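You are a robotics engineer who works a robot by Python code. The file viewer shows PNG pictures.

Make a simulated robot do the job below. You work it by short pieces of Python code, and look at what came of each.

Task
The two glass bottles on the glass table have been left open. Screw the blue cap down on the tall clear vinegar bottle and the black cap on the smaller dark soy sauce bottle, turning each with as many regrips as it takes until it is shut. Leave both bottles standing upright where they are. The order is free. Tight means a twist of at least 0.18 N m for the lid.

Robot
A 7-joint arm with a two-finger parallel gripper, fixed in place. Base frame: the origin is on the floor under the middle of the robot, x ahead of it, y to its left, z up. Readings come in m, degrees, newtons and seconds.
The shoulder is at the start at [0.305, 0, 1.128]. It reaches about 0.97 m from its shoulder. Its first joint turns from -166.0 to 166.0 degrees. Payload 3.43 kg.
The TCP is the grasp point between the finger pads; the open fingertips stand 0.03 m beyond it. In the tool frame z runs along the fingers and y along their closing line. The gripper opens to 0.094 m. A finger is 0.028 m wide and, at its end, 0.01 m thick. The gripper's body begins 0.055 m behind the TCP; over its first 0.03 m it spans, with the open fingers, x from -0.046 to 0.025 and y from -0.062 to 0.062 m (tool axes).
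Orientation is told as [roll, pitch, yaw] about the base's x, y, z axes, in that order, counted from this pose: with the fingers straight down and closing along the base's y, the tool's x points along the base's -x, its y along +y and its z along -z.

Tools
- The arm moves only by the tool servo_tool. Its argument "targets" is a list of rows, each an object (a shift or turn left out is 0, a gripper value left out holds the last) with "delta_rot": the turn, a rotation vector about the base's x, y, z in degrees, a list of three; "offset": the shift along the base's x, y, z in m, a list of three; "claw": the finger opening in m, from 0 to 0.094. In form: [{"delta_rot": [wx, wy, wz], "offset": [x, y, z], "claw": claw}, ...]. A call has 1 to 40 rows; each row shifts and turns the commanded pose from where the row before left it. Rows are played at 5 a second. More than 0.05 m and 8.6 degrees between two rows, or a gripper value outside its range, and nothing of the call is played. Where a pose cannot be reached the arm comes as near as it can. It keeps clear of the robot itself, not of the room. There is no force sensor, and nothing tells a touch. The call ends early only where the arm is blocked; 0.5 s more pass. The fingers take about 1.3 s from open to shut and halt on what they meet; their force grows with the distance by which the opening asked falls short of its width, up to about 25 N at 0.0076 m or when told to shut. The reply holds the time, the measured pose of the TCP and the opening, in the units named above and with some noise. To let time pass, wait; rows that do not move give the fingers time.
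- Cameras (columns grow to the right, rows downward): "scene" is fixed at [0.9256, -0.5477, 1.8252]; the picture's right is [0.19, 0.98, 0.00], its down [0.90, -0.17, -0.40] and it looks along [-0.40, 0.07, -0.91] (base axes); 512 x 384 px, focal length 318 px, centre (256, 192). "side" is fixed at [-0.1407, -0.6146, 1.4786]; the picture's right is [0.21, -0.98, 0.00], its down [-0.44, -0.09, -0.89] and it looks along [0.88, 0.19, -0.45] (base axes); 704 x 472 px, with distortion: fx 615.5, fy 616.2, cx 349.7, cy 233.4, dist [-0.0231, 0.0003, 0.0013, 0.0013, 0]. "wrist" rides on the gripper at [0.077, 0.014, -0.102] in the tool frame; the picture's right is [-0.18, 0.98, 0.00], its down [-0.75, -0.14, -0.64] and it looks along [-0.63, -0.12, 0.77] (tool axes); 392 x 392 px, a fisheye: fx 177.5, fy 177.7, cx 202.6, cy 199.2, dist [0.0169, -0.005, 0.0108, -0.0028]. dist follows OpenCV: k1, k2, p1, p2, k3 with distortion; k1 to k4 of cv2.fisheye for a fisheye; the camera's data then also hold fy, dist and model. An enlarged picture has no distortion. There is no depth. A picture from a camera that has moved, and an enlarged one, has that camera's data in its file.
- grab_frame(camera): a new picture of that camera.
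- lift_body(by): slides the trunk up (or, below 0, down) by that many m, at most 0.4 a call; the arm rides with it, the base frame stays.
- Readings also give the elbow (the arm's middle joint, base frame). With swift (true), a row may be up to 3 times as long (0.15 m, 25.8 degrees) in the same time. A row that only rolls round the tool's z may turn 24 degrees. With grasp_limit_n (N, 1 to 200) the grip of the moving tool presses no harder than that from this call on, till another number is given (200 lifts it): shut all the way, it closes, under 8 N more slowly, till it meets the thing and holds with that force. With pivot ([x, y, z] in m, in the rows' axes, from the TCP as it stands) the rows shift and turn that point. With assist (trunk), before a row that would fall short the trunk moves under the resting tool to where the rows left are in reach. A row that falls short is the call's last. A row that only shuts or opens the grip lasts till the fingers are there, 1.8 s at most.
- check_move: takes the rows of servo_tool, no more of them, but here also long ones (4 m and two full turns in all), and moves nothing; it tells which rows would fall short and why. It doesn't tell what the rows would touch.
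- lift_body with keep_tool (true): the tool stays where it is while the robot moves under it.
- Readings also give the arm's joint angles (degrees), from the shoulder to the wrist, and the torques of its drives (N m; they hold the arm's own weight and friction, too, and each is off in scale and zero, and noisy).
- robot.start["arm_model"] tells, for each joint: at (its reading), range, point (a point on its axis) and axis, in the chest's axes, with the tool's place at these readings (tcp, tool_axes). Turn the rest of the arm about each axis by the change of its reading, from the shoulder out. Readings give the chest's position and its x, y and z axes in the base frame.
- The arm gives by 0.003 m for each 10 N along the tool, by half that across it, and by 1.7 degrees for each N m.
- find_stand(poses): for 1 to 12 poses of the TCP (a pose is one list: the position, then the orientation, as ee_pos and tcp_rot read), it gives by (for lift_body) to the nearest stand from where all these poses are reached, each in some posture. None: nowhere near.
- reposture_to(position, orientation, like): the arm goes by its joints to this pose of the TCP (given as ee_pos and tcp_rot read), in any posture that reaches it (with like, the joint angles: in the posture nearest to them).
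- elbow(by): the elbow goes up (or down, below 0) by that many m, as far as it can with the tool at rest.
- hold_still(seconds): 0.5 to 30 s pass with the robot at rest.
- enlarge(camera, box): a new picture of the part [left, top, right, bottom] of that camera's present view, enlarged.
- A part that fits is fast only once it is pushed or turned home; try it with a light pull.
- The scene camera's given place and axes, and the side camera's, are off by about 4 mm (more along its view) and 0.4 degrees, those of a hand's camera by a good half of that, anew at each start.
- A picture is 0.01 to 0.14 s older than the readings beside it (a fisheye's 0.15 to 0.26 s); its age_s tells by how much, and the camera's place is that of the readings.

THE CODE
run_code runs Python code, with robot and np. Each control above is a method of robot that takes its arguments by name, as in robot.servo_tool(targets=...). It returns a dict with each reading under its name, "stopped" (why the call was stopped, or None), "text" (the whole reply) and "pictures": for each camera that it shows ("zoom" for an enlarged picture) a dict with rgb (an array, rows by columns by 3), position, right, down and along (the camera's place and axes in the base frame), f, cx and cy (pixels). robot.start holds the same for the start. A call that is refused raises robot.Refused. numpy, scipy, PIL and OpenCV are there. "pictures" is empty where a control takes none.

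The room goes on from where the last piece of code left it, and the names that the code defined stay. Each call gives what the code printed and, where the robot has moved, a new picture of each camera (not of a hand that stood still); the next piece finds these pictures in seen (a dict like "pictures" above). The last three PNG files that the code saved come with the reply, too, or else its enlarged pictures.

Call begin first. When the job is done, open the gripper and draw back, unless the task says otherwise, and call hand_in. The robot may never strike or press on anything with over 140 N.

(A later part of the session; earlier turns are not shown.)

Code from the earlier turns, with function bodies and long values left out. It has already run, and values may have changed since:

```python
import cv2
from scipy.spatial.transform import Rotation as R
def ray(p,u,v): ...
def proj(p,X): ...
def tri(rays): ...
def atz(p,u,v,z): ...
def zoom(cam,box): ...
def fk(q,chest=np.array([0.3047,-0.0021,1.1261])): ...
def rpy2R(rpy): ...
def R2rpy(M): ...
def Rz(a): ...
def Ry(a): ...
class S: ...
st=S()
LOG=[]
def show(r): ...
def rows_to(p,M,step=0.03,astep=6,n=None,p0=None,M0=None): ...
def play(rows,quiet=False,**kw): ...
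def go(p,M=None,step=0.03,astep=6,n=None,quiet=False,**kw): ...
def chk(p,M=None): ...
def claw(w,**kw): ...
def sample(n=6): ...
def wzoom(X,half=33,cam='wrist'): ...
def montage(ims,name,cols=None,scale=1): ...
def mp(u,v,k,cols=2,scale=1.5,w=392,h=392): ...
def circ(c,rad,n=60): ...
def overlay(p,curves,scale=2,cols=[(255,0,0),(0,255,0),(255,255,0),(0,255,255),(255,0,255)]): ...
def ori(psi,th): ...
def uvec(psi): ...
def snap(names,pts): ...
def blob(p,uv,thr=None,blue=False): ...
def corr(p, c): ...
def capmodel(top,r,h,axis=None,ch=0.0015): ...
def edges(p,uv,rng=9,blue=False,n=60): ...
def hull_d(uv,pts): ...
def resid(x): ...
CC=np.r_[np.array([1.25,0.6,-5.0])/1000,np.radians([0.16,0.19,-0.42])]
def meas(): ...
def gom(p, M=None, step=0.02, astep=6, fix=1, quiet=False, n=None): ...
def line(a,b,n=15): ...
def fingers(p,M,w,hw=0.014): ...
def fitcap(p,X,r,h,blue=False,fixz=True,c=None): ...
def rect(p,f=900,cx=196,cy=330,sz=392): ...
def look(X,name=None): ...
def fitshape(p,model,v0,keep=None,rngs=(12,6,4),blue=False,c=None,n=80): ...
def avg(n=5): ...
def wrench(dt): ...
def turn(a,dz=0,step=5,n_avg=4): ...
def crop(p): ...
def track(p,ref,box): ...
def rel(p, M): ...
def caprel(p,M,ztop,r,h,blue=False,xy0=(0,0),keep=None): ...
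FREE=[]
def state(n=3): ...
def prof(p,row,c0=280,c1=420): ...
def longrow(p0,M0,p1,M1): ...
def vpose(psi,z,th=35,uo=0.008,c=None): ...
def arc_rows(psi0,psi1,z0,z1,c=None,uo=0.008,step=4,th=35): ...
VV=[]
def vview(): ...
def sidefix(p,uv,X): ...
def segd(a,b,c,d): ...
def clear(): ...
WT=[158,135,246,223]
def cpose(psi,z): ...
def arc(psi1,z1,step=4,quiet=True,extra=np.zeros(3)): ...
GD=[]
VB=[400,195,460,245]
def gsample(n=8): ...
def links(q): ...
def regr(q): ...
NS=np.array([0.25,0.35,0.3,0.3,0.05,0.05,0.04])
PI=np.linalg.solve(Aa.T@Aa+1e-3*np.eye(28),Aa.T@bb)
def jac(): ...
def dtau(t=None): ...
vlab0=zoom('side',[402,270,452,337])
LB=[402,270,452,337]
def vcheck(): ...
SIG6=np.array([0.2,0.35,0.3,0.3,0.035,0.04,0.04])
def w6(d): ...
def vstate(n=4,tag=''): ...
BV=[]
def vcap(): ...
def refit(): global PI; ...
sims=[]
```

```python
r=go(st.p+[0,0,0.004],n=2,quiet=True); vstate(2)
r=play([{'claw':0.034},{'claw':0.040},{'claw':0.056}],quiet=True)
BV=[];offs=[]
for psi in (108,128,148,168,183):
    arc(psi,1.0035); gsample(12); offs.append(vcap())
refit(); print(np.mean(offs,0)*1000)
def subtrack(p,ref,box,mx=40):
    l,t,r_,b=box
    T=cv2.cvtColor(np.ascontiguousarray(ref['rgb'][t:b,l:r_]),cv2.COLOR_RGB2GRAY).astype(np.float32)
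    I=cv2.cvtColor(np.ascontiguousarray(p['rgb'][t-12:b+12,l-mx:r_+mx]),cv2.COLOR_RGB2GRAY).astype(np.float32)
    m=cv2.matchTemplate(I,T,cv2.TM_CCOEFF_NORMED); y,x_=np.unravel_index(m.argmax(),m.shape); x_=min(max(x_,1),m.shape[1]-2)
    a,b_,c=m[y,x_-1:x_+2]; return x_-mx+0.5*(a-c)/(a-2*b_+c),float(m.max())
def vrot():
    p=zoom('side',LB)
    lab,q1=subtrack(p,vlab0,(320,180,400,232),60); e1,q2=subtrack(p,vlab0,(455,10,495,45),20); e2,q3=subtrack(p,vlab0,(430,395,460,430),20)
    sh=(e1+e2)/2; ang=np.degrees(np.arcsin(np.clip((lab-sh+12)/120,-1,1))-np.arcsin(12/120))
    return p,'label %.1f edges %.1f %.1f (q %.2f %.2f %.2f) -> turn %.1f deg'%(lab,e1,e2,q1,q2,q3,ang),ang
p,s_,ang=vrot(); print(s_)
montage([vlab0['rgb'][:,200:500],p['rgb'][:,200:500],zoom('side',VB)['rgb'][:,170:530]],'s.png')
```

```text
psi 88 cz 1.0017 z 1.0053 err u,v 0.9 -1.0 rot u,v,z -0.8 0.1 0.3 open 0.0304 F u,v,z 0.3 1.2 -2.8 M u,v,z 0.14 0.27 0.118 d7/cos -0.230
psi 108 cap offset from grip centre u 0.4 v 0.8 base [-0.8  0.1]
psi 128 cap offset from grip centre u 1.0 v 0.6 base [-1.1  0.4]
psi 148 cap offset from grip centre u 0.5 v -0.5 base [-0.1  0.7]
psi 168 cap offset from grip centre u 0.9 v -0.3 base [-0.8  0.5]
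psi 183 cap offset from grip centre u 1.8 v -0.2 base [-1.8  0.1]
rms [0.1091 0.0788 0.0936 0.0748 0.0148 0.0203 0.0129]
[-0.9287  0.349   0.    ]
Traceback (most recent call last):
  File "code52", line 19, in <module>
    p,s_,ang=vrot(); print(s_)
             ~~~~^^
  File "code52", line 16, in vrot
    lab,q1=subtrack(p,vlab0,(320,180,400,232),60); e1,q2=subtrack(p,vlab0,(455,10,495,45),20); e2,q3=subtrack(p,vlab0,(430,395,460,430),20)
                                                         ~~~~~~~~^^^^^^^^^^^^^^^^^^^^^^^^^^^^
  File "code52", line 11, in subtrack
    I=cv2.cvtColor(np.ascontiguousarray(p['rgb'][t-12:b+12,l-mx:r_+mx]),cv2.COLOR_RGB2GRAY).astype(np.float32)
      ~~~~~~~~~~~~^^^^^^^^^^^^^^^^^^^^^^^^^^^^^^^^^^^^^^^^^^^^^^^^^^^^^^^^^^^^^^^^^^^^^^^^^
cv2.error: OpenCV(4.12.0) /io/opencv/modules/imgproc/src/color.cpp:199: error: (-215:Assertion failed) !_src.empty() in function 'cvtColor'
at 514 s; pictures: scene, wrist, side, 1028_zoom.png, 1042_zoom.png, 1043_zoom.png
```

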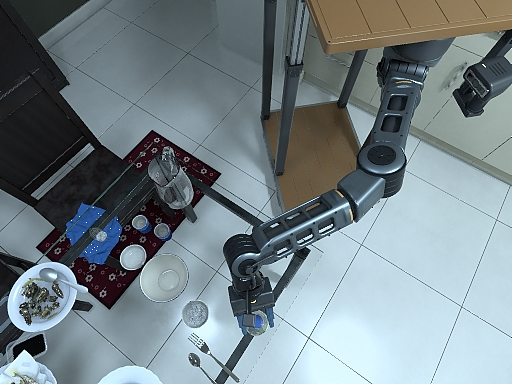

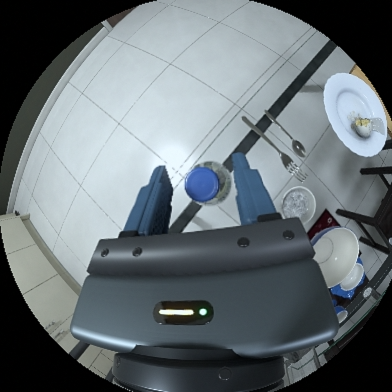

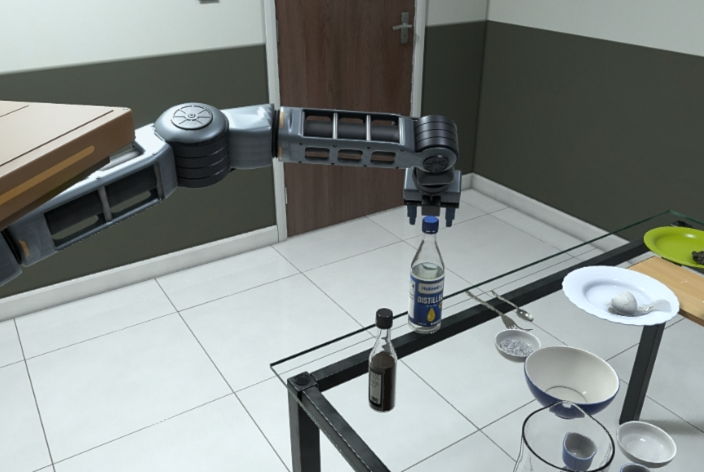

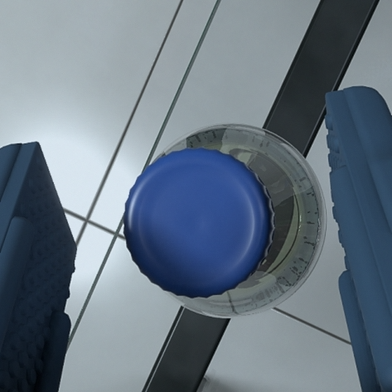

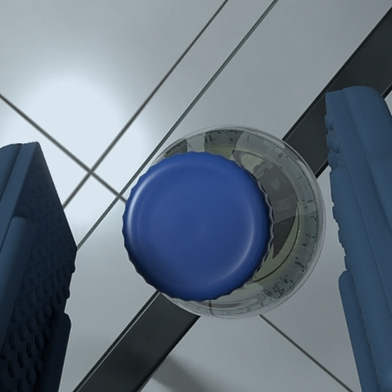

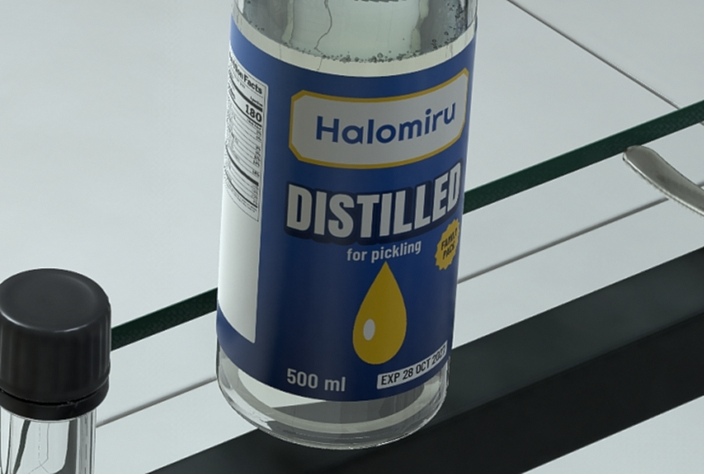

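```python
def vrot():
    p=zoom('side',LB)
    lab,q1=subtrack(p,vlab0,(320,180,400,232),60); e1,q2=subtrack(p,vlab0,(462,40,495,75),20); e2,q3=subtrack(p,vlab0,(210,290,236,318),20)
    sh=(e1+e2)/2; ang=np.degrees(np.arcsin(np.clip((lab-sh+15)/122,-1,1))-np.arcsin(15/122))
    return p,'label %.1f edges %.1f %.1f (q %.2f %.2f %.2f) -> turn %.1f deg'%(lab,e1,e2,q1,q2,q3,ang),ang
p,s_,ang=vrot(); print(s_)
OFF=np.array([-0.0012,-0.0013,0.0])
r=go(*cpose(183,1.005),n=1,quiet=True); vcap(); vstate(4,'free')
r=play([{'claw':0.04},{'claw':0.0}],quiet=True); vstate(4,'grip')
sims=[zoom('side',VB)['rgb'][40:420,170:530]]
for i in range(3):
    r=go(st.p+[0,0,-0.0045],n=2,quiet=True); w=vstate(4,'press')
    if np.linalg.norm(w[:2])>4: break
sims.append(zoom('side',VB)['rgb'][40:420,170:530]); print(vrot()[1])
montage(sims,'s.png')
```

```text
label -8.1 edges -5.0 -4.9 (q 0.99 0.99 1.00) -> turn -1.5 deg
psi 183 cap offset from grip centre u 1.6 v 0.9 base [-1.6 -1. ]
free psi 183 cz 1.0050 z 1.0086 err u,v 0.5 -0.7 rot u,v,z 0.1 -0.1 0.3 open 0.0557 F u,v,z 0.2 -0.5 -0.1 M u,v,z 0.05 0.03 -0.075 d7/cos 0.044
grip psi 183 cz 1.0050 z 1.0084 err u,v 0.3 -0.5 rot u,v,z 0.0 -0.1 0.4 open 0.0304 F u,v,z -1.5 1.6 -0.3 M u,v,z -0.33 -0.23 0.196 d7/cos 0.020
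press psi 183 cz 1.0005 z 1.0084 err u,v 0.3 -0.7 rot u,v,z 0.2 -0.1 0.5 open 0.0304 F u,v,z 0.3 -2.2 -8.9 M u,v,z 0.25 0.36 -0.225 d7/cos 0.075
press psi 183 cz 0.9960 z 1.0083 err u,v 0.3 -0.7 rot u,v,z 0.3 0.1 0.5 open 0.0304 F u,v,z -0.0 -1.0 -16.1 M u,v,z 0.03 0.22 -0.079 d7/cos 0.072
press psi 183 cz 0.9915 z 1.0060 err u,v -1.0 -1.1 rot u,v,z 0.2 0.5 0.4 open 0.0304 F u,v,z 2.4 -2.0 -25.8 M u,v,z 0.62 0.63 -0.311 d7/cos -0.105
label -8.2 edges -4.9 -4.9 (q 0.98 0.99 1.00) -> turn -1.6 deg
at 528 s; pictures: scene, wrist, side, s.png
```

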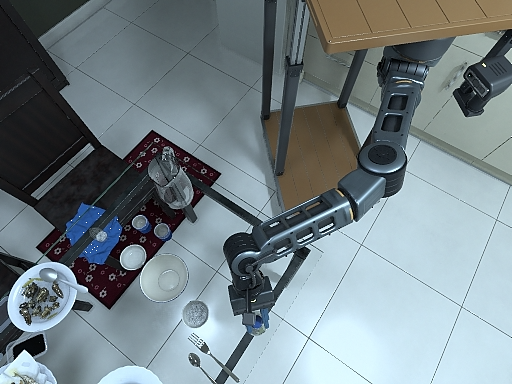

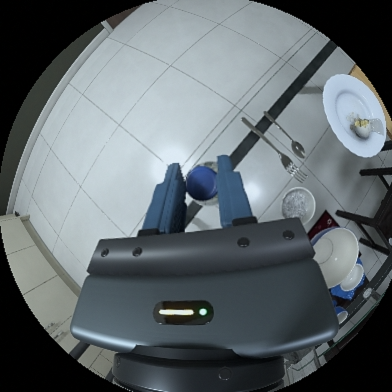

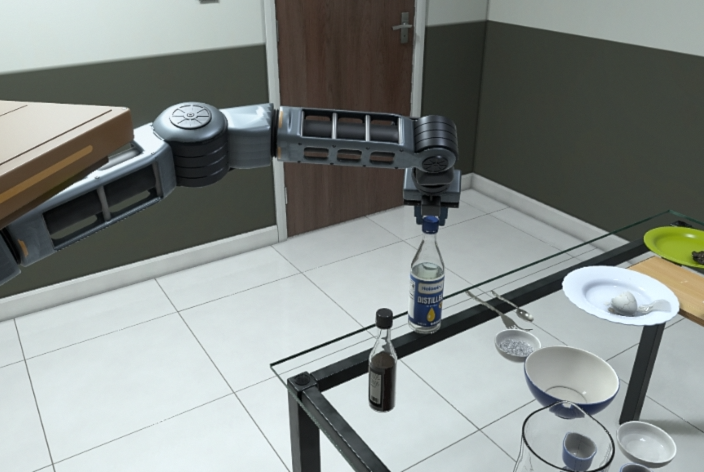

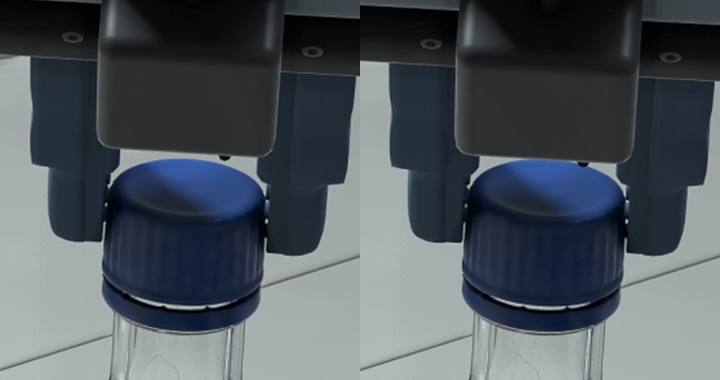

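```python
sims=[]; a0=ang
for i in range(10):
    arc(st.psi-8,st.p[2]-0.0001,step=2.7); vstate(0,'  now'); w=vstate(3)
    p,s_,ang=vrot(); print('       ',s_)
    if i%3==2: sims.append(zoom('side',VB)['rgb'][40:420,170:530])
    if np.linalg.norm(w[:2])>6 or ang<a0-3: break
sims.append(zoom('side',VB)['rgb'][40:420,170:530])
montage(sims,'s.png'); montage([zoom('wrist',WT)],'m.png')
```

```text
now psi 175 cz 0.9914 z 1.0076 err u,v -1.3 -1.2 rot u,v,z 0.2 0.6 0.7 open 0.0304 F u,v,z -0.1 3.3 -22.0 M u,v,z -0.83 -0.38 0.466 d7/cos 0.102
 psi 175 cz 0.9914 z 1.0075 err u,v -1.1 -1.3 rot u,v,z 0.2 0.7 0.5 open 0.0304 F u,v,z 2.2 -0.2 -22.4 M u,v,z -0.10 0.15 0.089 d7/cos -0.012
        label -8.5 edges -5.1 -5.0 (q 0.97 1.00 1.00) -> turn -1.6 deg
  now psi 167 cz 0.9913 z 1.0065 err u,v -0.3 -1.2 rot u,v,z 0.2 0.8 0.4 open 0.0304 F u,v,z 4.5 -1.6 -23.8 M u,v,z 0.44 0.90 -0.280 d7/cos -0.020
 psi 167 cz 0.9913 z 1.0065 err u,v -0.3 -1.3 rot u,v,z 0.2 1.0 0.2 open 0.0304 F u,v,z 2.2 -0.5 -23.0 M u,v,z 0.14 0.33 -0.121 d7/cos 0.021
        label -8.6 edges -5.1 -5.0 (q 0.97 0.99 1.00) -> turn -1.7 deg
  now psi 159 cz 0.9912 z 1.0072 err u,v -0.2 -1.7 rot u,v,z 0.3 1.0 0.4 open 0.0304 F u,v,z -0.5 0.8 -22.9 M u,v,z -0.14 0.04 0.138 d7/cos -0.044
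 psi 159 cz 0.9912 z 1.0072 err u,v -0.4 -1.6 rot u,v,z 0.2 0.9 0.1 open 0.0304 F u,v,z 0.7 -0.4 -22.5 M u,v,z 0.22 0.31 -0.050 d7/cos -0.101
        label -8.5 edges -5.0 -5.0 (q 0.97 0.99 1.00) -> turn -1.6 deg
  now psi 151 cz 0.9911 z 1.0068 err u,v -0.2 -1.5 rot u,v,z -0.0 0.9 0.7 open 0.0304 F u,v,z 0.2 0.1 -20.0 M u,v,z 0.04 0.25 -0.210 d7/cos 0.176
 psi 151 cz 0.9911 z 1.0068 err u,v -0.2 -1.5 rot u,v,z 0.1 0.9 0.4 open 0.0304 F u,v,z 0.8 -0.4 -21.2 M u,v,z 0.11 0.52 -0.186 d7/cos 0.111
        label -8.3 edges -4.7 -4.9 (q 0.97 0.99 1.00) -> turn -1.7 deg
  now psi 143 cz 0.9910 z 1.0063 err u,v -0.8 -1.7 rot u,v,z 0.1 0.7 0.7 open 0.0304 F u,v,z -3.0 0.7 -22.3 M u,v,z -0.17 -0.19 -0.067 d7/cos 0.188
 psi 143 cz 0.9910 z 1.0063 err u,v -0.6 -1.8 rot u,v,z 0.1 0.9 0.5 open 0.0304 F u,v,z 1.9 -1.3 -23.0 M u,v,z 0.17 0.78 -0.176 d7/cos 0.062
        label -9.0 edges -5.0 -5.0 (q 0.98 0.99 1.00) -> turn -1.9 deg
  now psi 135 cz 0.9909 z 1.0061 err u,v 1.6 -1.6 rot u,v,z 0.2 0.9 0.9 open 0.0304 F u,v,z -0.4 -0.6 -22.6 M u,v,z 0.06 0.26 -0.428 d7/cos 0.383
 psi 135 cz 0.9909 z 1.0060 err u,v 1.5 -1.7 rot u,v,z -0.2 1.0 0.6 open 0.0304 F u,v,z -1.0 -0.4 -22.8 M u,v,z 0.12 0.12 -0.155 d7/cos 0.070
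        label -15.4 edges -6.3 -6.2 (q 0.95 0.98 0.99) -> turn -4.3 deg
  now psi 127 cz 0.9908 z 1.0053 err u,v 2.2 -1.3 rot u,v,z -0.2 1.0 0.7 open 0.0304 F u,v,z -1.7 0.0 -21.7 M u,v,z 0.03 -0.39 -0.240 d7/cos 0.225
 psi 127 cz 0.9908 z 1.0053 err u,v 2.0 -1.4 rot u,v,z -0.4 1.0 0.4 open 0.0306 F u,v,z -0.1 0.4 -22.2 M u,v,z 0.03 -0.08 -0.021 d7/cos -0.003
        label -28.7 edges -7.1 -6.4 (q 0.87 0.95 0.98) -> turn -10.4 deg
at 545 s; pictures: scene, wrist, side, s.png, m.png
```

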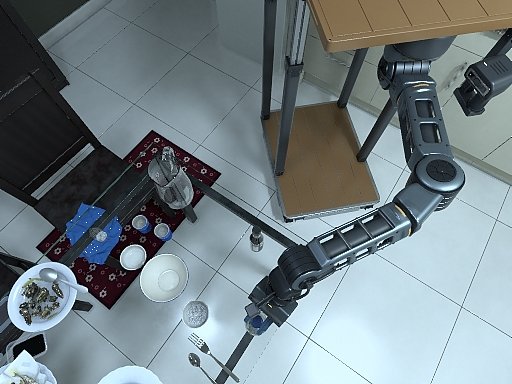

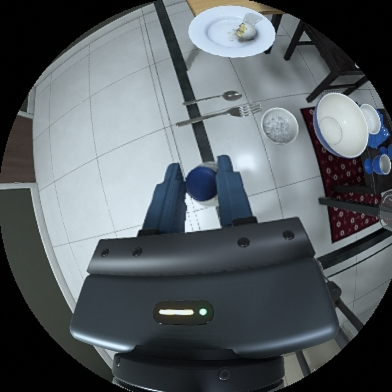

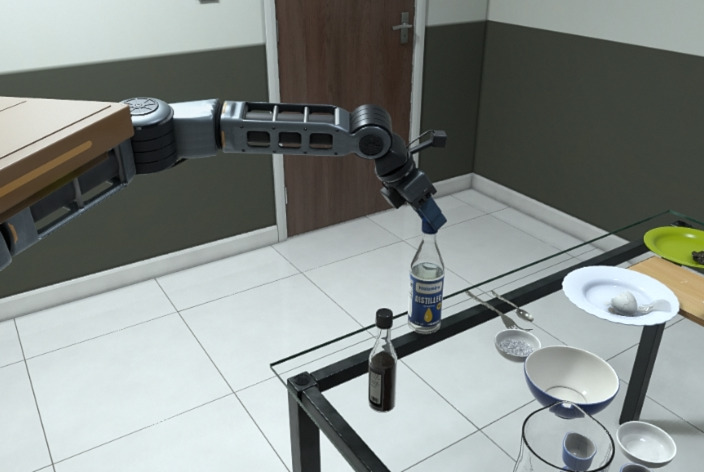

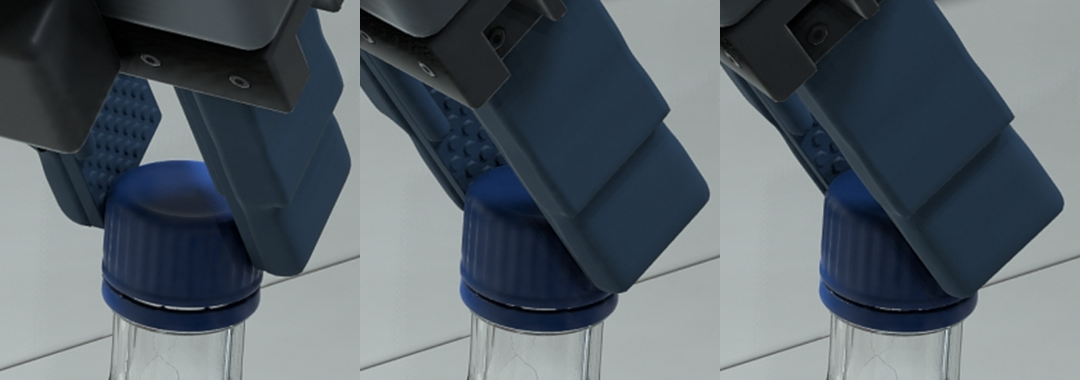

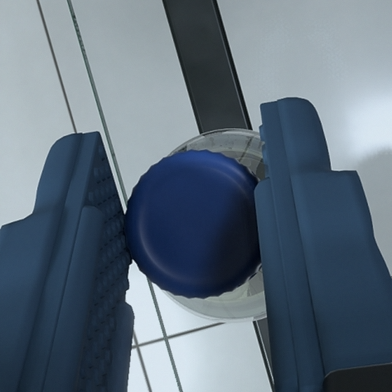

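```python
r=go([st.p[0],st.p[1],1.000],n=4,quiet=True); vstate(3)
r=go([st.p[0],st.p[1],1.0035],n=2,quiet=True); w=vstate(3)
if w[2]<2:
    r=go(st.p+[0,0,0.0015],n=1,quiet=True); w=vstate(3)
print(vrot()[1])
arc(st.psi+25,st.p[2],step=2.5); vstate(0,'now'); vstate(3); print(vrot()[1])
r=go(st.p+[0,0,-0.002],n=1,quiet=True); vstate(2)
r=play([{'claw':0.034},{'claw':0.040},{'claw':0.052}],quiet=True)
r=go(*cpose(st.psi,1.0035),n=1,quiet=True); gsample(12); refit(); vstate(3,'free')
BV=[]; off=vcap(); p,s_,ang=vrot(); print(s_)
montage([vlab0['rgb'][:,200:500],p['rgb'][:,200:500],zoom('side',VB)['rgb'][:,170:530]],'s.png'); montage(BV,'m.png')
```

```text
psi 127 cz 1.0000 z 1.0054 err u,v 1.5 -1.3 rot u,v,z -0.4 0.6 0.5 open 0.0306 F u,v,z -1.3 0.3 -4.5 M u,v,z 0.14 -0.41 -0.085 d7/cos -0.011
 psi 127 cz 1.0035 z 1.0061 err u,v 0.5 -0.2 rot u,v,z 0.1 -0.1 0.3 open 0.0306 F u,v,z -0.7 0.2 7.6 M u,v,z -0.07 -0.28 0.032 d7/cos 0.013
label -30.9 edges -8.3 -9.1 (q 0.87 0.95 0.99) -> turn -10.4 deg
now psi 152 cz 1.0035 z 1.0070 err u,v 1.8 -2.6 rot u,v,z 0.2 -0.2 -0.0 open 0.0306 F u,v,z -0.2 0.0 4.2 M u,v,z -0.13 0.12 0.012 d7/cos 0.078
 psi 152 cz 1.0035 z 1.0071 err u,v 1.6 -2.7 rot u,v,z 0.1 -0.1 0.0 open 0.0306 F u,v,z -0.8 0.7 3.6 M u,v,z -0.14 -0.16 0.043 d7/cos 0.045
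label 14.7 edges -12.0 -12.7 (q 0.69 0.95 0.95) -> turn 13.1 deg
 psi 152 cz 1.0015 z 1.0075 err u,v 2.0 -0.4 rot u,v,z 0.1 -0.2 0.5 open 0.0306 F u,v,z -1.6 1.7 -2.7 M u,v,z -0.22 -0.23 0.122 d7/cos 0.011
rms [0.1077 0.076  0.0951 0.0757 0.0154 0.0197 0.0125]
free psi 152 cz 1.0035 z 1.0067 err u,v 1.1 0.1 rot u,v,z 0.1 -0.1 0.0 open 0.0522 F u,v,z -0.6 0.1 -0.0 M u,v,z -0.01 -0.08 0.033 d7/cos -0.028
psi 152 cap offset from grip centre u 2.8 v -2.5 base [-1.3  3.5]
label 12.9 edges -15.8 -13.7 (q 0.67 0.96 0.92) -> turn 13.4 deg
at 565 s; pictures: scene, wrist, side, s.png, m.png
```

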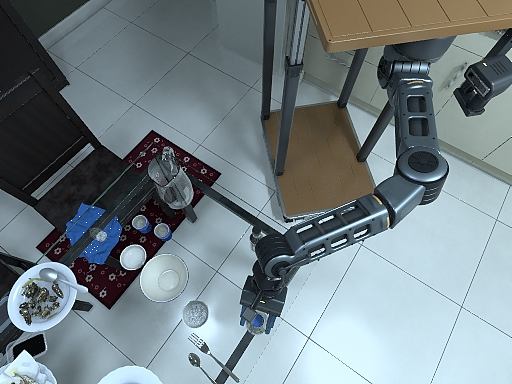

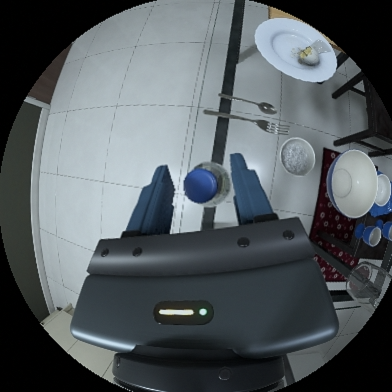

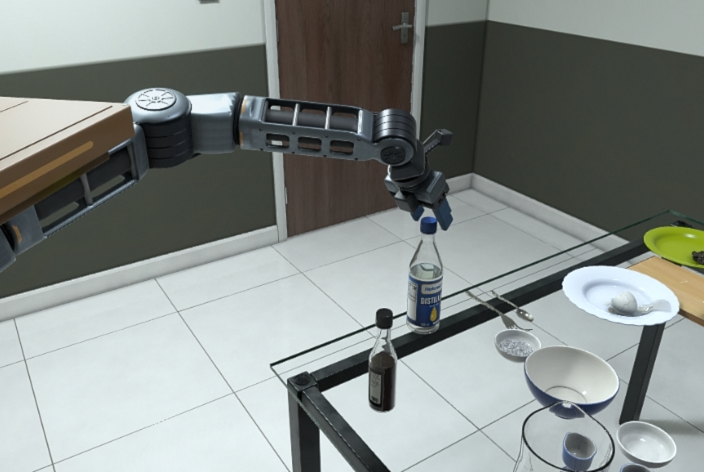

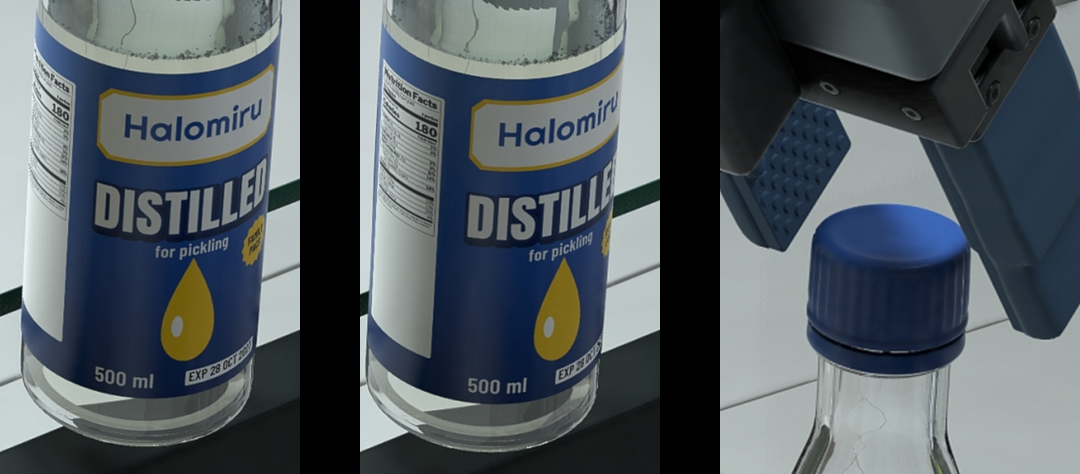

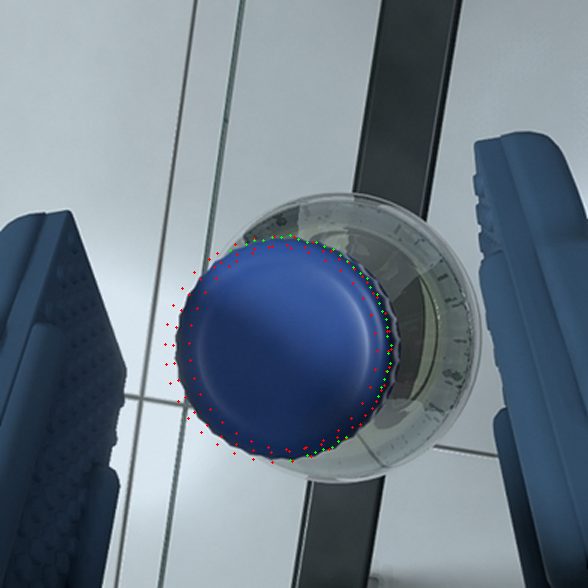

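```python
def vcap():
    a=zoom('wrist',WT); q=rel(a,st.R)
    v,b,qq=fitshape(q,lambda v: capmodel([v[0],v[1],v[2]],0.0153,0.018),np.r_[(-0.006*uvec(st.psi))[:2],-0.019],blue=False,rngs=(14,7,4))
    im=overlay(qq,[capmodel(v,0.0153,0.018)[::2]],1.5)
    du,dv=1000*v[:2]@uvec(st.psi)[:2]+7.0,1000*v[:2]@uvec(st.psi+90)[:2]+0.6
    print('psi',st.psi,'cap offset u %.1f v %.1f top %.1f'%(du,dv,v[2]*1000)); BV.append(im)
    return (du*uvec(st.psi)+dv*uvec(st.psi+90))/1000
BV=[]; 
OFF=OFF+(2.4*uvec(152)-1.3*uvec(242))/1000
r=go(*cpose(152,1.001),n=2); robot.hold_still(seconds=0.6); off=vcap()
montage(BV,'m.png'); montage([zoom('side',VB)],'s.png')
```

```text
t 566.1 pos [0.8885, -0.5362, 1.0042] rot [0.1, 34.9, 152.1] open 0.0522 stop None | err mm [0.9 1.  3.2] rot err [-0.03  0.13  0.04]
   q [14.9, 102.2, 102.6, 66.4, 103.5, 63.5, -59.9] tau [1.75, 29.13, -10.74, -4.19, 0.32, -0.46, 0.21] chest z 1.1245
psi 152 cap offset u 0.8 v 0.1 top -16.6
at 567 s; pictures: scene, wrist, side, m.png, s.png
```

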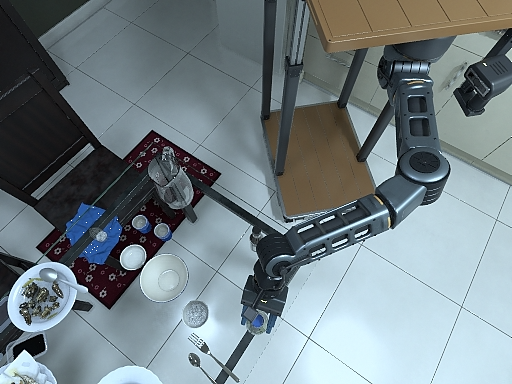

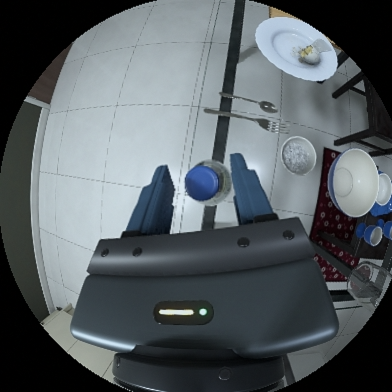

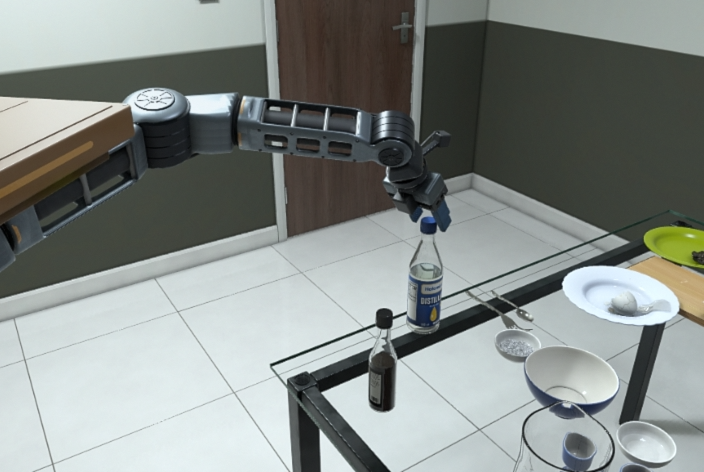

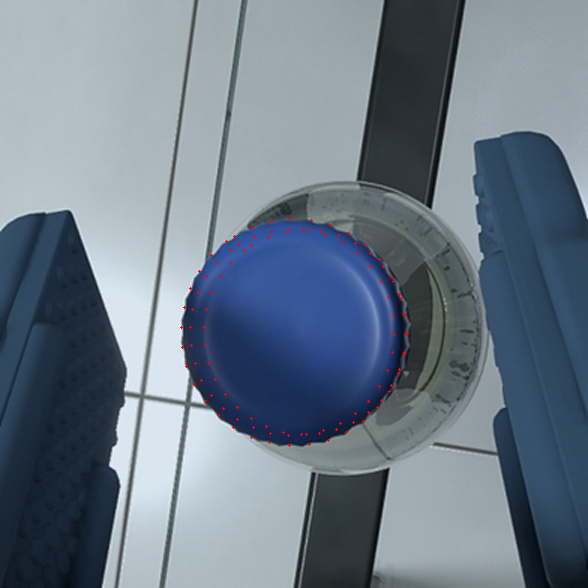

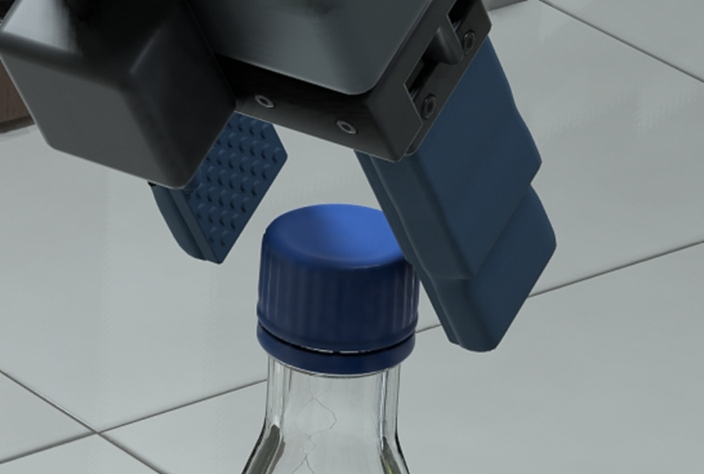

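```python
OFF=OFF+0.0006*uvec(152)
r=go(*cpose(152,1.002),n=1,quiet=True)
r=play([{'claw':0.04},{'claw':0.0}],quiet=True); vstate(4,'grip')
sims=[zoom('side',VB)['rgb'][40:420,170:530]]
r=go(st.p+[0,0,-0.009],n=3,quiet=True); w=vstate(2,'press')
r=go(st.p+[0,0,-0.0065],n=3,quiet=True); w=vstate(3,'press')
sims.append(zoom('side',VB)['rgb'][40:420,170:530]); print(vrot()[1])
W=[]
if np.linalg.norm(w[:2])<6:
    for i in range(6):
        arc(st.psi-3,st.p[2],step=3); W.append(np.r_[vstate(0,'  now'),dtau()[6]/np.cos(np.radians(35))])
    print('mean',np.mean(W,0),np.std(W,0))
    sims.append(zoom('side',VB)['rgb'][40:420,170:530]); print(vrot()[1])
r=go(st.p+[0,0,0.011],n=4,quiet=True); w=vstate(3,'eased')
p,s_,ang=vrot(); print(s_)
montage(sims,'s.png')
```

```text
grip psi 152 cz 1.0020 z 1.0054 err u,v 0.3 -1.2 rot u,v,z -0.2 0.1 0.2 open 0.0305 F u,v,z -0.9 -0.0 0.3 M u,v,z -0.04 -0.10 -0.016 d7/cos 0.048
press psi 152 cz 0.9930 z 1.0054 err u,v 0.3 -0.9 rot u,v,z -0.2 0.4 0.4 open 0.0305 F u,v,z -0.1 2.1 -15.8 M u,v,z 0.07 0.38 0.071 d7/cos -0.147
press psi 152 cz 0.9865 z 1.0052 err u,v 0.5 -1.2 rot u,v,z 0.1 0.9 0.1 open 0.0306 F u,v,z -0.2 0.6 -29.2 M u,v,z 0.16 0.42 -0.099 d7/cos -0.019
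label 12.9 edges -16.2 -13.7 (q 0.68 0.96 0.92) -> turn 13.5 deg
  now psi 149 cz 0.9865 z 1.0051 err u,v -0.6 -0.4 rot u,v,z -0.0 1.1 1.1 open 0.0307 F u,v,z -4.0 2.5 -30.8 M u,v,z -0.19 -0.26 -0.112 d7/cos 0.225
  now psi 146 cz 0.9865 z 1.0043 err u,v 0.9 -2.2 rot u,v,z 0.1 1.0 1.0 open 0.0307 F u,v,z -2.5 3.3 -29.5 M u,v,z -0.40 -0.30 0.155 d7/cos 0.103
  now psi 143 cz 0.9865 z 1.0043 err u,v 0.6 -2.0 rot u,v,z 0.1 1.1 0.9 open 0.0307 F u,v,z 0.3 2.1 -29.3 M u,v,z -0.32 0.40 0.076 d7/cos 0.127
  now psi 140 cz 0.9865 z 1.0043 err u,v 1.3 -1.3 rot u,v,z 0.1 1.1 0.7 open 0.0307 F u,v,z 2.7 -1.0 -28.9 M u,v,z 0.14 0.54 -0.141 d7/cos 0.042
  now psi 137 cz 0.9865 z 1.0050 err u,v 2.5 -0.1 rot u,v,z 0.2 1.2 0.9 open 0.0307 F u,v,z 1.7 -0.5 -28.0 M u,v,z 0.17 0.83 -0.366 d7/cos 0.237
  now psi 134 cz 0.9865 z 1.0044 err u,v 2.6 -0.6 rot u,v,z 0.2 1.3 0.7 open 0.0307 F u,v,z -4.7 -0.1 -26.4 M u,v,z -0.23 -1.05 -0.064 d7/cos 0.237
mean [  0.3308  -1.5232 -28.8132   0.0948  -0.1015  -0.0753   0.162 ] [1.815  2.6554 1.383  0.5483 0.3826 0.1666 0.0757]
label -12.4 edges -13.6 -13.4 (q 0.97 0.99 0.98) -> turn 0.5 deg
eased psi 134 cz 0.9975 z 1.0050 err u,v 1.2 -1.7 rot u,v,z 0.4 0.7 0.2 open 0.0307 F u,v,z -0.3 -1.2 -7.6 M u,v,z 0.08 -0.07 -0.244 d7/cos 0.200
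label -12.6 edges -12.5 -13.3 (q 0.97 0.99 0.99) -> turn 0.2 deg
at 580 s; pictures: scene, wrist, side, s.png
```

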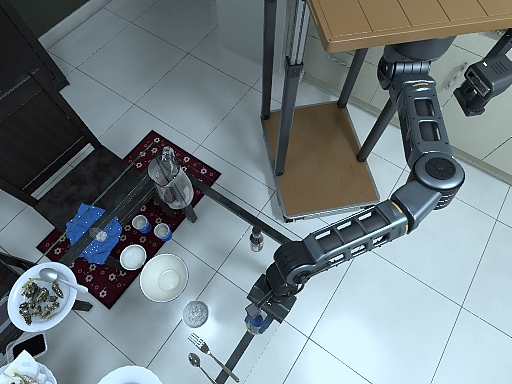

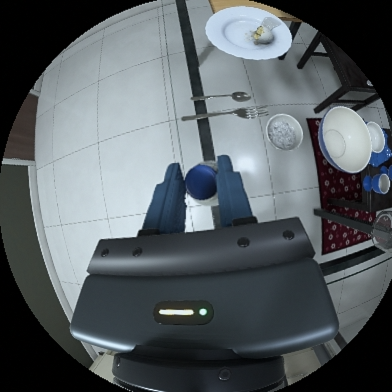

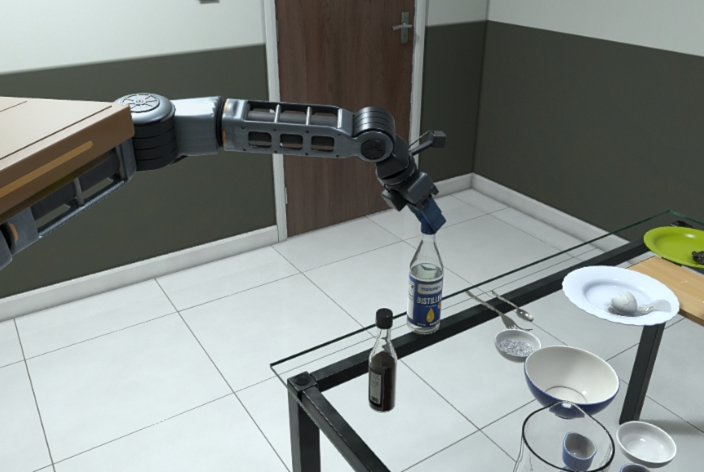

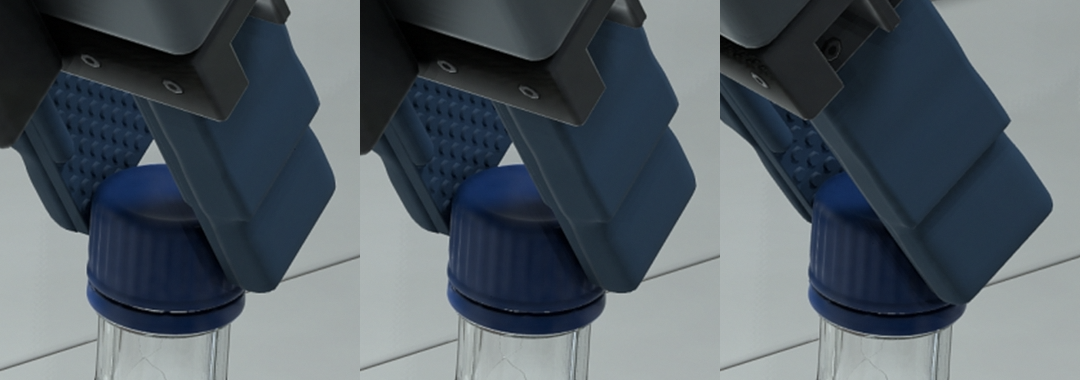

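```python
print([c['t'] for a_,b_,c in LOG[-9:]])
r=go(st.p+[0,0,0.0035],n=2,quiet=True); w=vstate(3)
if w[2]<1.5:
    r=go(st.p+[0,0,0.0015],n=1,quiet=True); w=vstate(3)
arc(st.psi+18,st.p[2],step=2.5); vstate(3); print(vrot()[1])
r=go(st.p+[0,0,-0.002],n=1,quiet=True); vstate(2)
r=play([{'claw':0.034},{'claw':0.040},{'claw':0.052}],quiet=True)
def run(n=20,da=1.0):
    out=[]
    for i in range(n):
        r=arc(st.psi-da,st.p[2],step=da)
        er=R.from_matrix(rpy2R(r['tcp_rot'])@st.R.T).as_rotvec(degrees=True); u=uvec(st.psi); v=uvec(st.psi+90)
        d=dtau(); w=w6(d)[0]
        out.append([r['t'],r['ee_pos'][2],er@u,er@v,er[2],w[:3]@u,w[:3]@v,w[2],w[3:]@u,w[3:]@v,w[5],d[6]/np.cos(np.radians(35))])
    return np.array(out)
r=go(*cpose(st.psi,1.002),n=1,quiet=True); robot.hold_still(seconds=0.6); BV=[]; vcap()
FR=run(); print(np.round(FR,2)); print('free mean',FR[3:].mean(0),'se',FR[3:].std(0)/4)
arc(st.psi+20,st.p[2]); vstate(4,'free'); off=vcap(); print(vrot()[1])
montage(BV,'m.png')
```

```text
[571.1, 572.9, 574.9, 575.4, 575.8, 576.3, 576.9, 577.5, 578.4]
 psi 134 cz 1.0010 z 1.0051 err u,v 1.0 -1.7 rot u,v,z 0.7 0.3 0.2 open 0.0307 F u,v,z -3.0 -0.7 0.9 M u,v,z -0.32 -0.81 -0.015 d7/cos 0.241
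 psi 134 cz 1.0025 z 1.0054 err u,v 1.0 -1.9 rot u,v,z 0.5 -0.1 0.3 open 0.0307 F u,v,z 1.2 -0.6 5.8 M u,v,z -0.20 0.20 0.019 d7/cos 0.131
 psi 152 cz 1.0025 z 1.0063 err u,v 0.4 -1.3 rot u,v,z 0.0 -0.2 0.0 open 0.0307 F u,v,z 1.2 -0.3 7.4 M u,v,z 0.09 0.14 -0.066 d7/cos 0.005
label 15.9 edges -20.7 -20.0 (q 0.54 0.86 0.89) -> turn 17.8 deg
 psi 152 cz 1.0005 z 1.0070 err u,v 1.4 -1.9 rot u,v,z -0.1 -0.1 -0.0 open 0.0307 F u,v,z 1.7 0.7 -2.3 M u,v,z 0.06 0.35 -0.022 d7/cos -0.026
psi 152 cap offset u 0.8 v 2.5 top 0.5
[[593.     1.    -0.16  -0.4    0.31   0.26  -0.59  -0.21   0.25   0.03  -0.15  -0.02]
 [593.6    1.     0.    -0.1    0.4   -2.56   0.12   0.52  -0.05  -0.7   -0.03   0.07]
 [594.1    1.01  -0.08  -0.1    0.46   3.52  -1.21  -0.45   0.33   0.71  -0.23   0.  ]
 [594.6    1.01   0.08  -0.3    0.44  -2.     0.81  -0.3   -0.07  -0.4    0.05  -0.01]
 [595.1    1.01   0.08  -0.3    0.34   0.31  -0.02  -0.64  -0.02   0.16   0.04  -0.02]
 [595.6    1.01  -0.08   0.1    0.36   2.17  -1.43   0.43   0.36   0.26  -0.38   0.14]
 [596.1    1.    -0.     0.     0.3    2.6   -0.53  -0.95   0.24   0.54  -0.21   0.04]
 [596.6    1.    -0.16  -0.1    0.31   0.33   0.34   0.78  -0.1   -0.13   0.09  -0.02]
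 [597.1    1.    -0.     0.     0.2    0.75   0.24   0.07   0.03   0.04  -0.08   0.05]
 [597.6    1.    -0.08  -0.1    0.36  -1.64   0.49   0.95  -0.05  -0.48  -0.01   0.04]
 [598.1    1.     0.08  -0.1    0.24   3.43  -1.54  -0.25   0.35   0.74  -0.31   0.08]
 [598.6    1.01   0.    -0.2    0.3   -1.18   0.11   0.33   0.08  -0.24  -0.02  -0.03]
 [599.     1.01   0.    -0.2    0.1    0.89  -0.27   0.02   0.21   0.12  -0.17   0.03]
 [599.6    1.01  -0.25   0.2    0.37   2.56   0.2   -0.2   -0.05   0.73   0.14  -0.12]
 [600.1    1.01  -0.25  -0.     0.27   1.06  -0.72  -0.11   0.28   0.23  -0.21   0.02]
 [600.6    1.01  -0.25  -0.1    0.27  -3.46   0.36  -0.07  -0.04  -0.64  -0.02   0.05]
 [601.1    1.01  -0.16  -0.1    0.31  -1.04  -0.4    0.36   0.24  -0.27  -0.14  -0.02]
 [601.6    1.01  -0.16  -0.1    0.41  -1.43  -0.47   0.49   0.18  -0.33  -0.1   -0.02]
 [602.1    1.01  -0.16  -0.2    0.41  -0.13  -0.34  -0.15   0.13  -0.    -0.04  -0.04]
 [602.6    1.01  -0.08  -0.4    0.26   1.31  -0.33  -0.26   0.11   0.3   -0.21   0.14]]
free mean [598.5941   1.0056  -0.0816  -0.1119   0.3103   0.2656  -0.2051   0.0294   0.1096   0.0372  -0.0931   0.0187] se [0.6121 0.0003 0.0282 0.0362 0.0206 0.4546 0.1537 0.1178 0.037  0.0984 0.0346 0.0158]
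free psi 152 cz 1.0020 z 1.0054 err u,v 0.6 -0.8 rot u,v,z 0.0 -0.1 0.2 open 0.0523 F u,v,z -0.7 0.3 -0.1 M u,v,z -0.06 -0.13 0.053 d7/cos -0.016
psi 152.0 cap offset u 1.5 v 2.5 top 2.2
label 13.6 edges -24.1 -25.6 (q 0.52 0.70 0.87) -> turn 18.9 deg
at 606 s; pictures: scene, wrist, side, m.png
```

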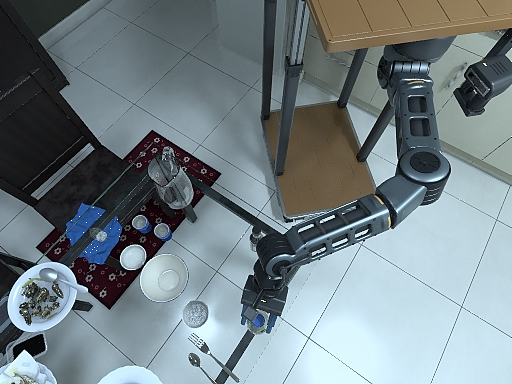

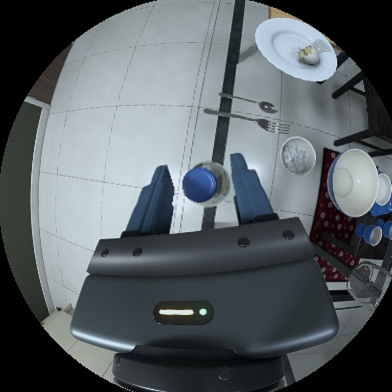

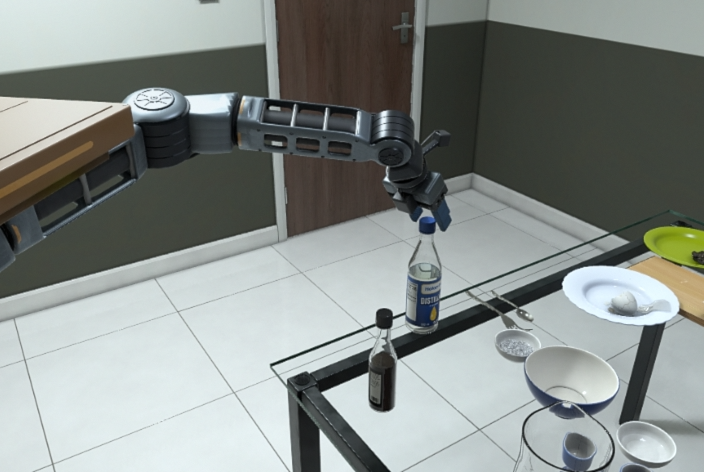

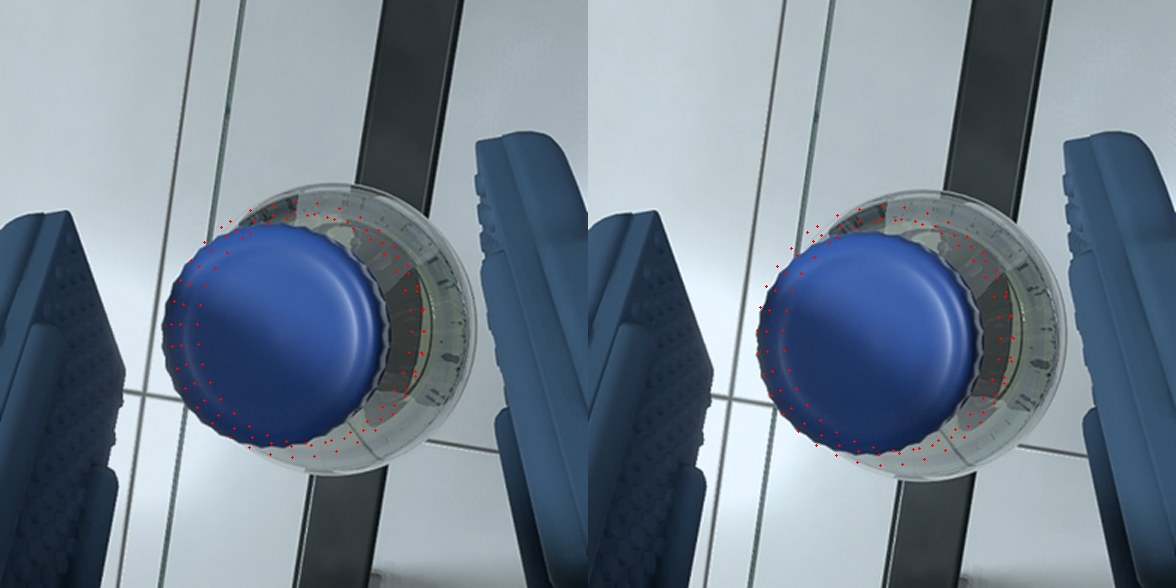

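```python
st.psi=152
def vcap():
    a=zoom('wrist',WT); b=blob(a,(190,225),blue=True)
    im_=a['rgb'].astype(float); m=((im_[...,2]-im_[...,0])>22)&(im_[...,2]>1.45*im_[...,1])
    m=cv2.morphologyEx(m.astype(np.uint8),cv2.MORPH_OPEN,np.ones((5,5),np.uint8))
    n,lab,stt,cen=cv2.connectedComponentsWithStats(m); k=lab[225,190]; c=cen[k]; q=rel(a,st.R)
    X=atz(corr(q,CC),c[0],c[1],-0.018)
    v,b,qq=fitshape(q,lambda v: capmodel([v[0],v[1],-0.018],0.0153,0.018),X[:2],blue=False,rngs=(4,3))
    BV.append(overlay(qq,[capmodel([v[0],v[1],-0.018],0.0153,0.018)[::2]],1.5))
    du,dv=1000*v[:2]@uvec(st.psi)[:2]+7.0,1000*v[:2]@uvec(st.psi+90)[:2]+0.6
    print('psi',st.psi,'cap offset u %.1f v %.1f'%(du,dv),'blob r',np.sqrt(stt[k,4]/np.pi))
    return (du*uvec(st.psi)+dv*uvec(st.psi+90))/1000
BV=[]; off=vcap()
OFF=OFF+(1.8*uvec(152)-2.2*uvec(242))/1000
r=go(*cpose(152,1.002),n=2); robot.hold_still(seconds=0.6); off=vcap()
montage(BV,'m.png')
```

```text
psi 152 cap offset u 1.9 v -2.3 blob r 72.25151993843566
t 606.8 pos [0.8874, -0.5336, 1.0053] rot [0.0, 34.9, 152.2] open 0.0523 stop None | err mm [0.9 0.6 3.3] rot err [0.05 0.09 0.2 ]
   q [14.4, 102.3, 102.3, 67.1, 103.9, 63.6, -60.3] tau [1.55, 29.17, -11.19, -4.03, 0.3, -0.43, 0.17] chest z 1.1241
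psi 152 cap offset u 0.5 v -0.7 blob r 72.68855343700781
at 607 s; pictures: scene, wrist, side, m.png
```

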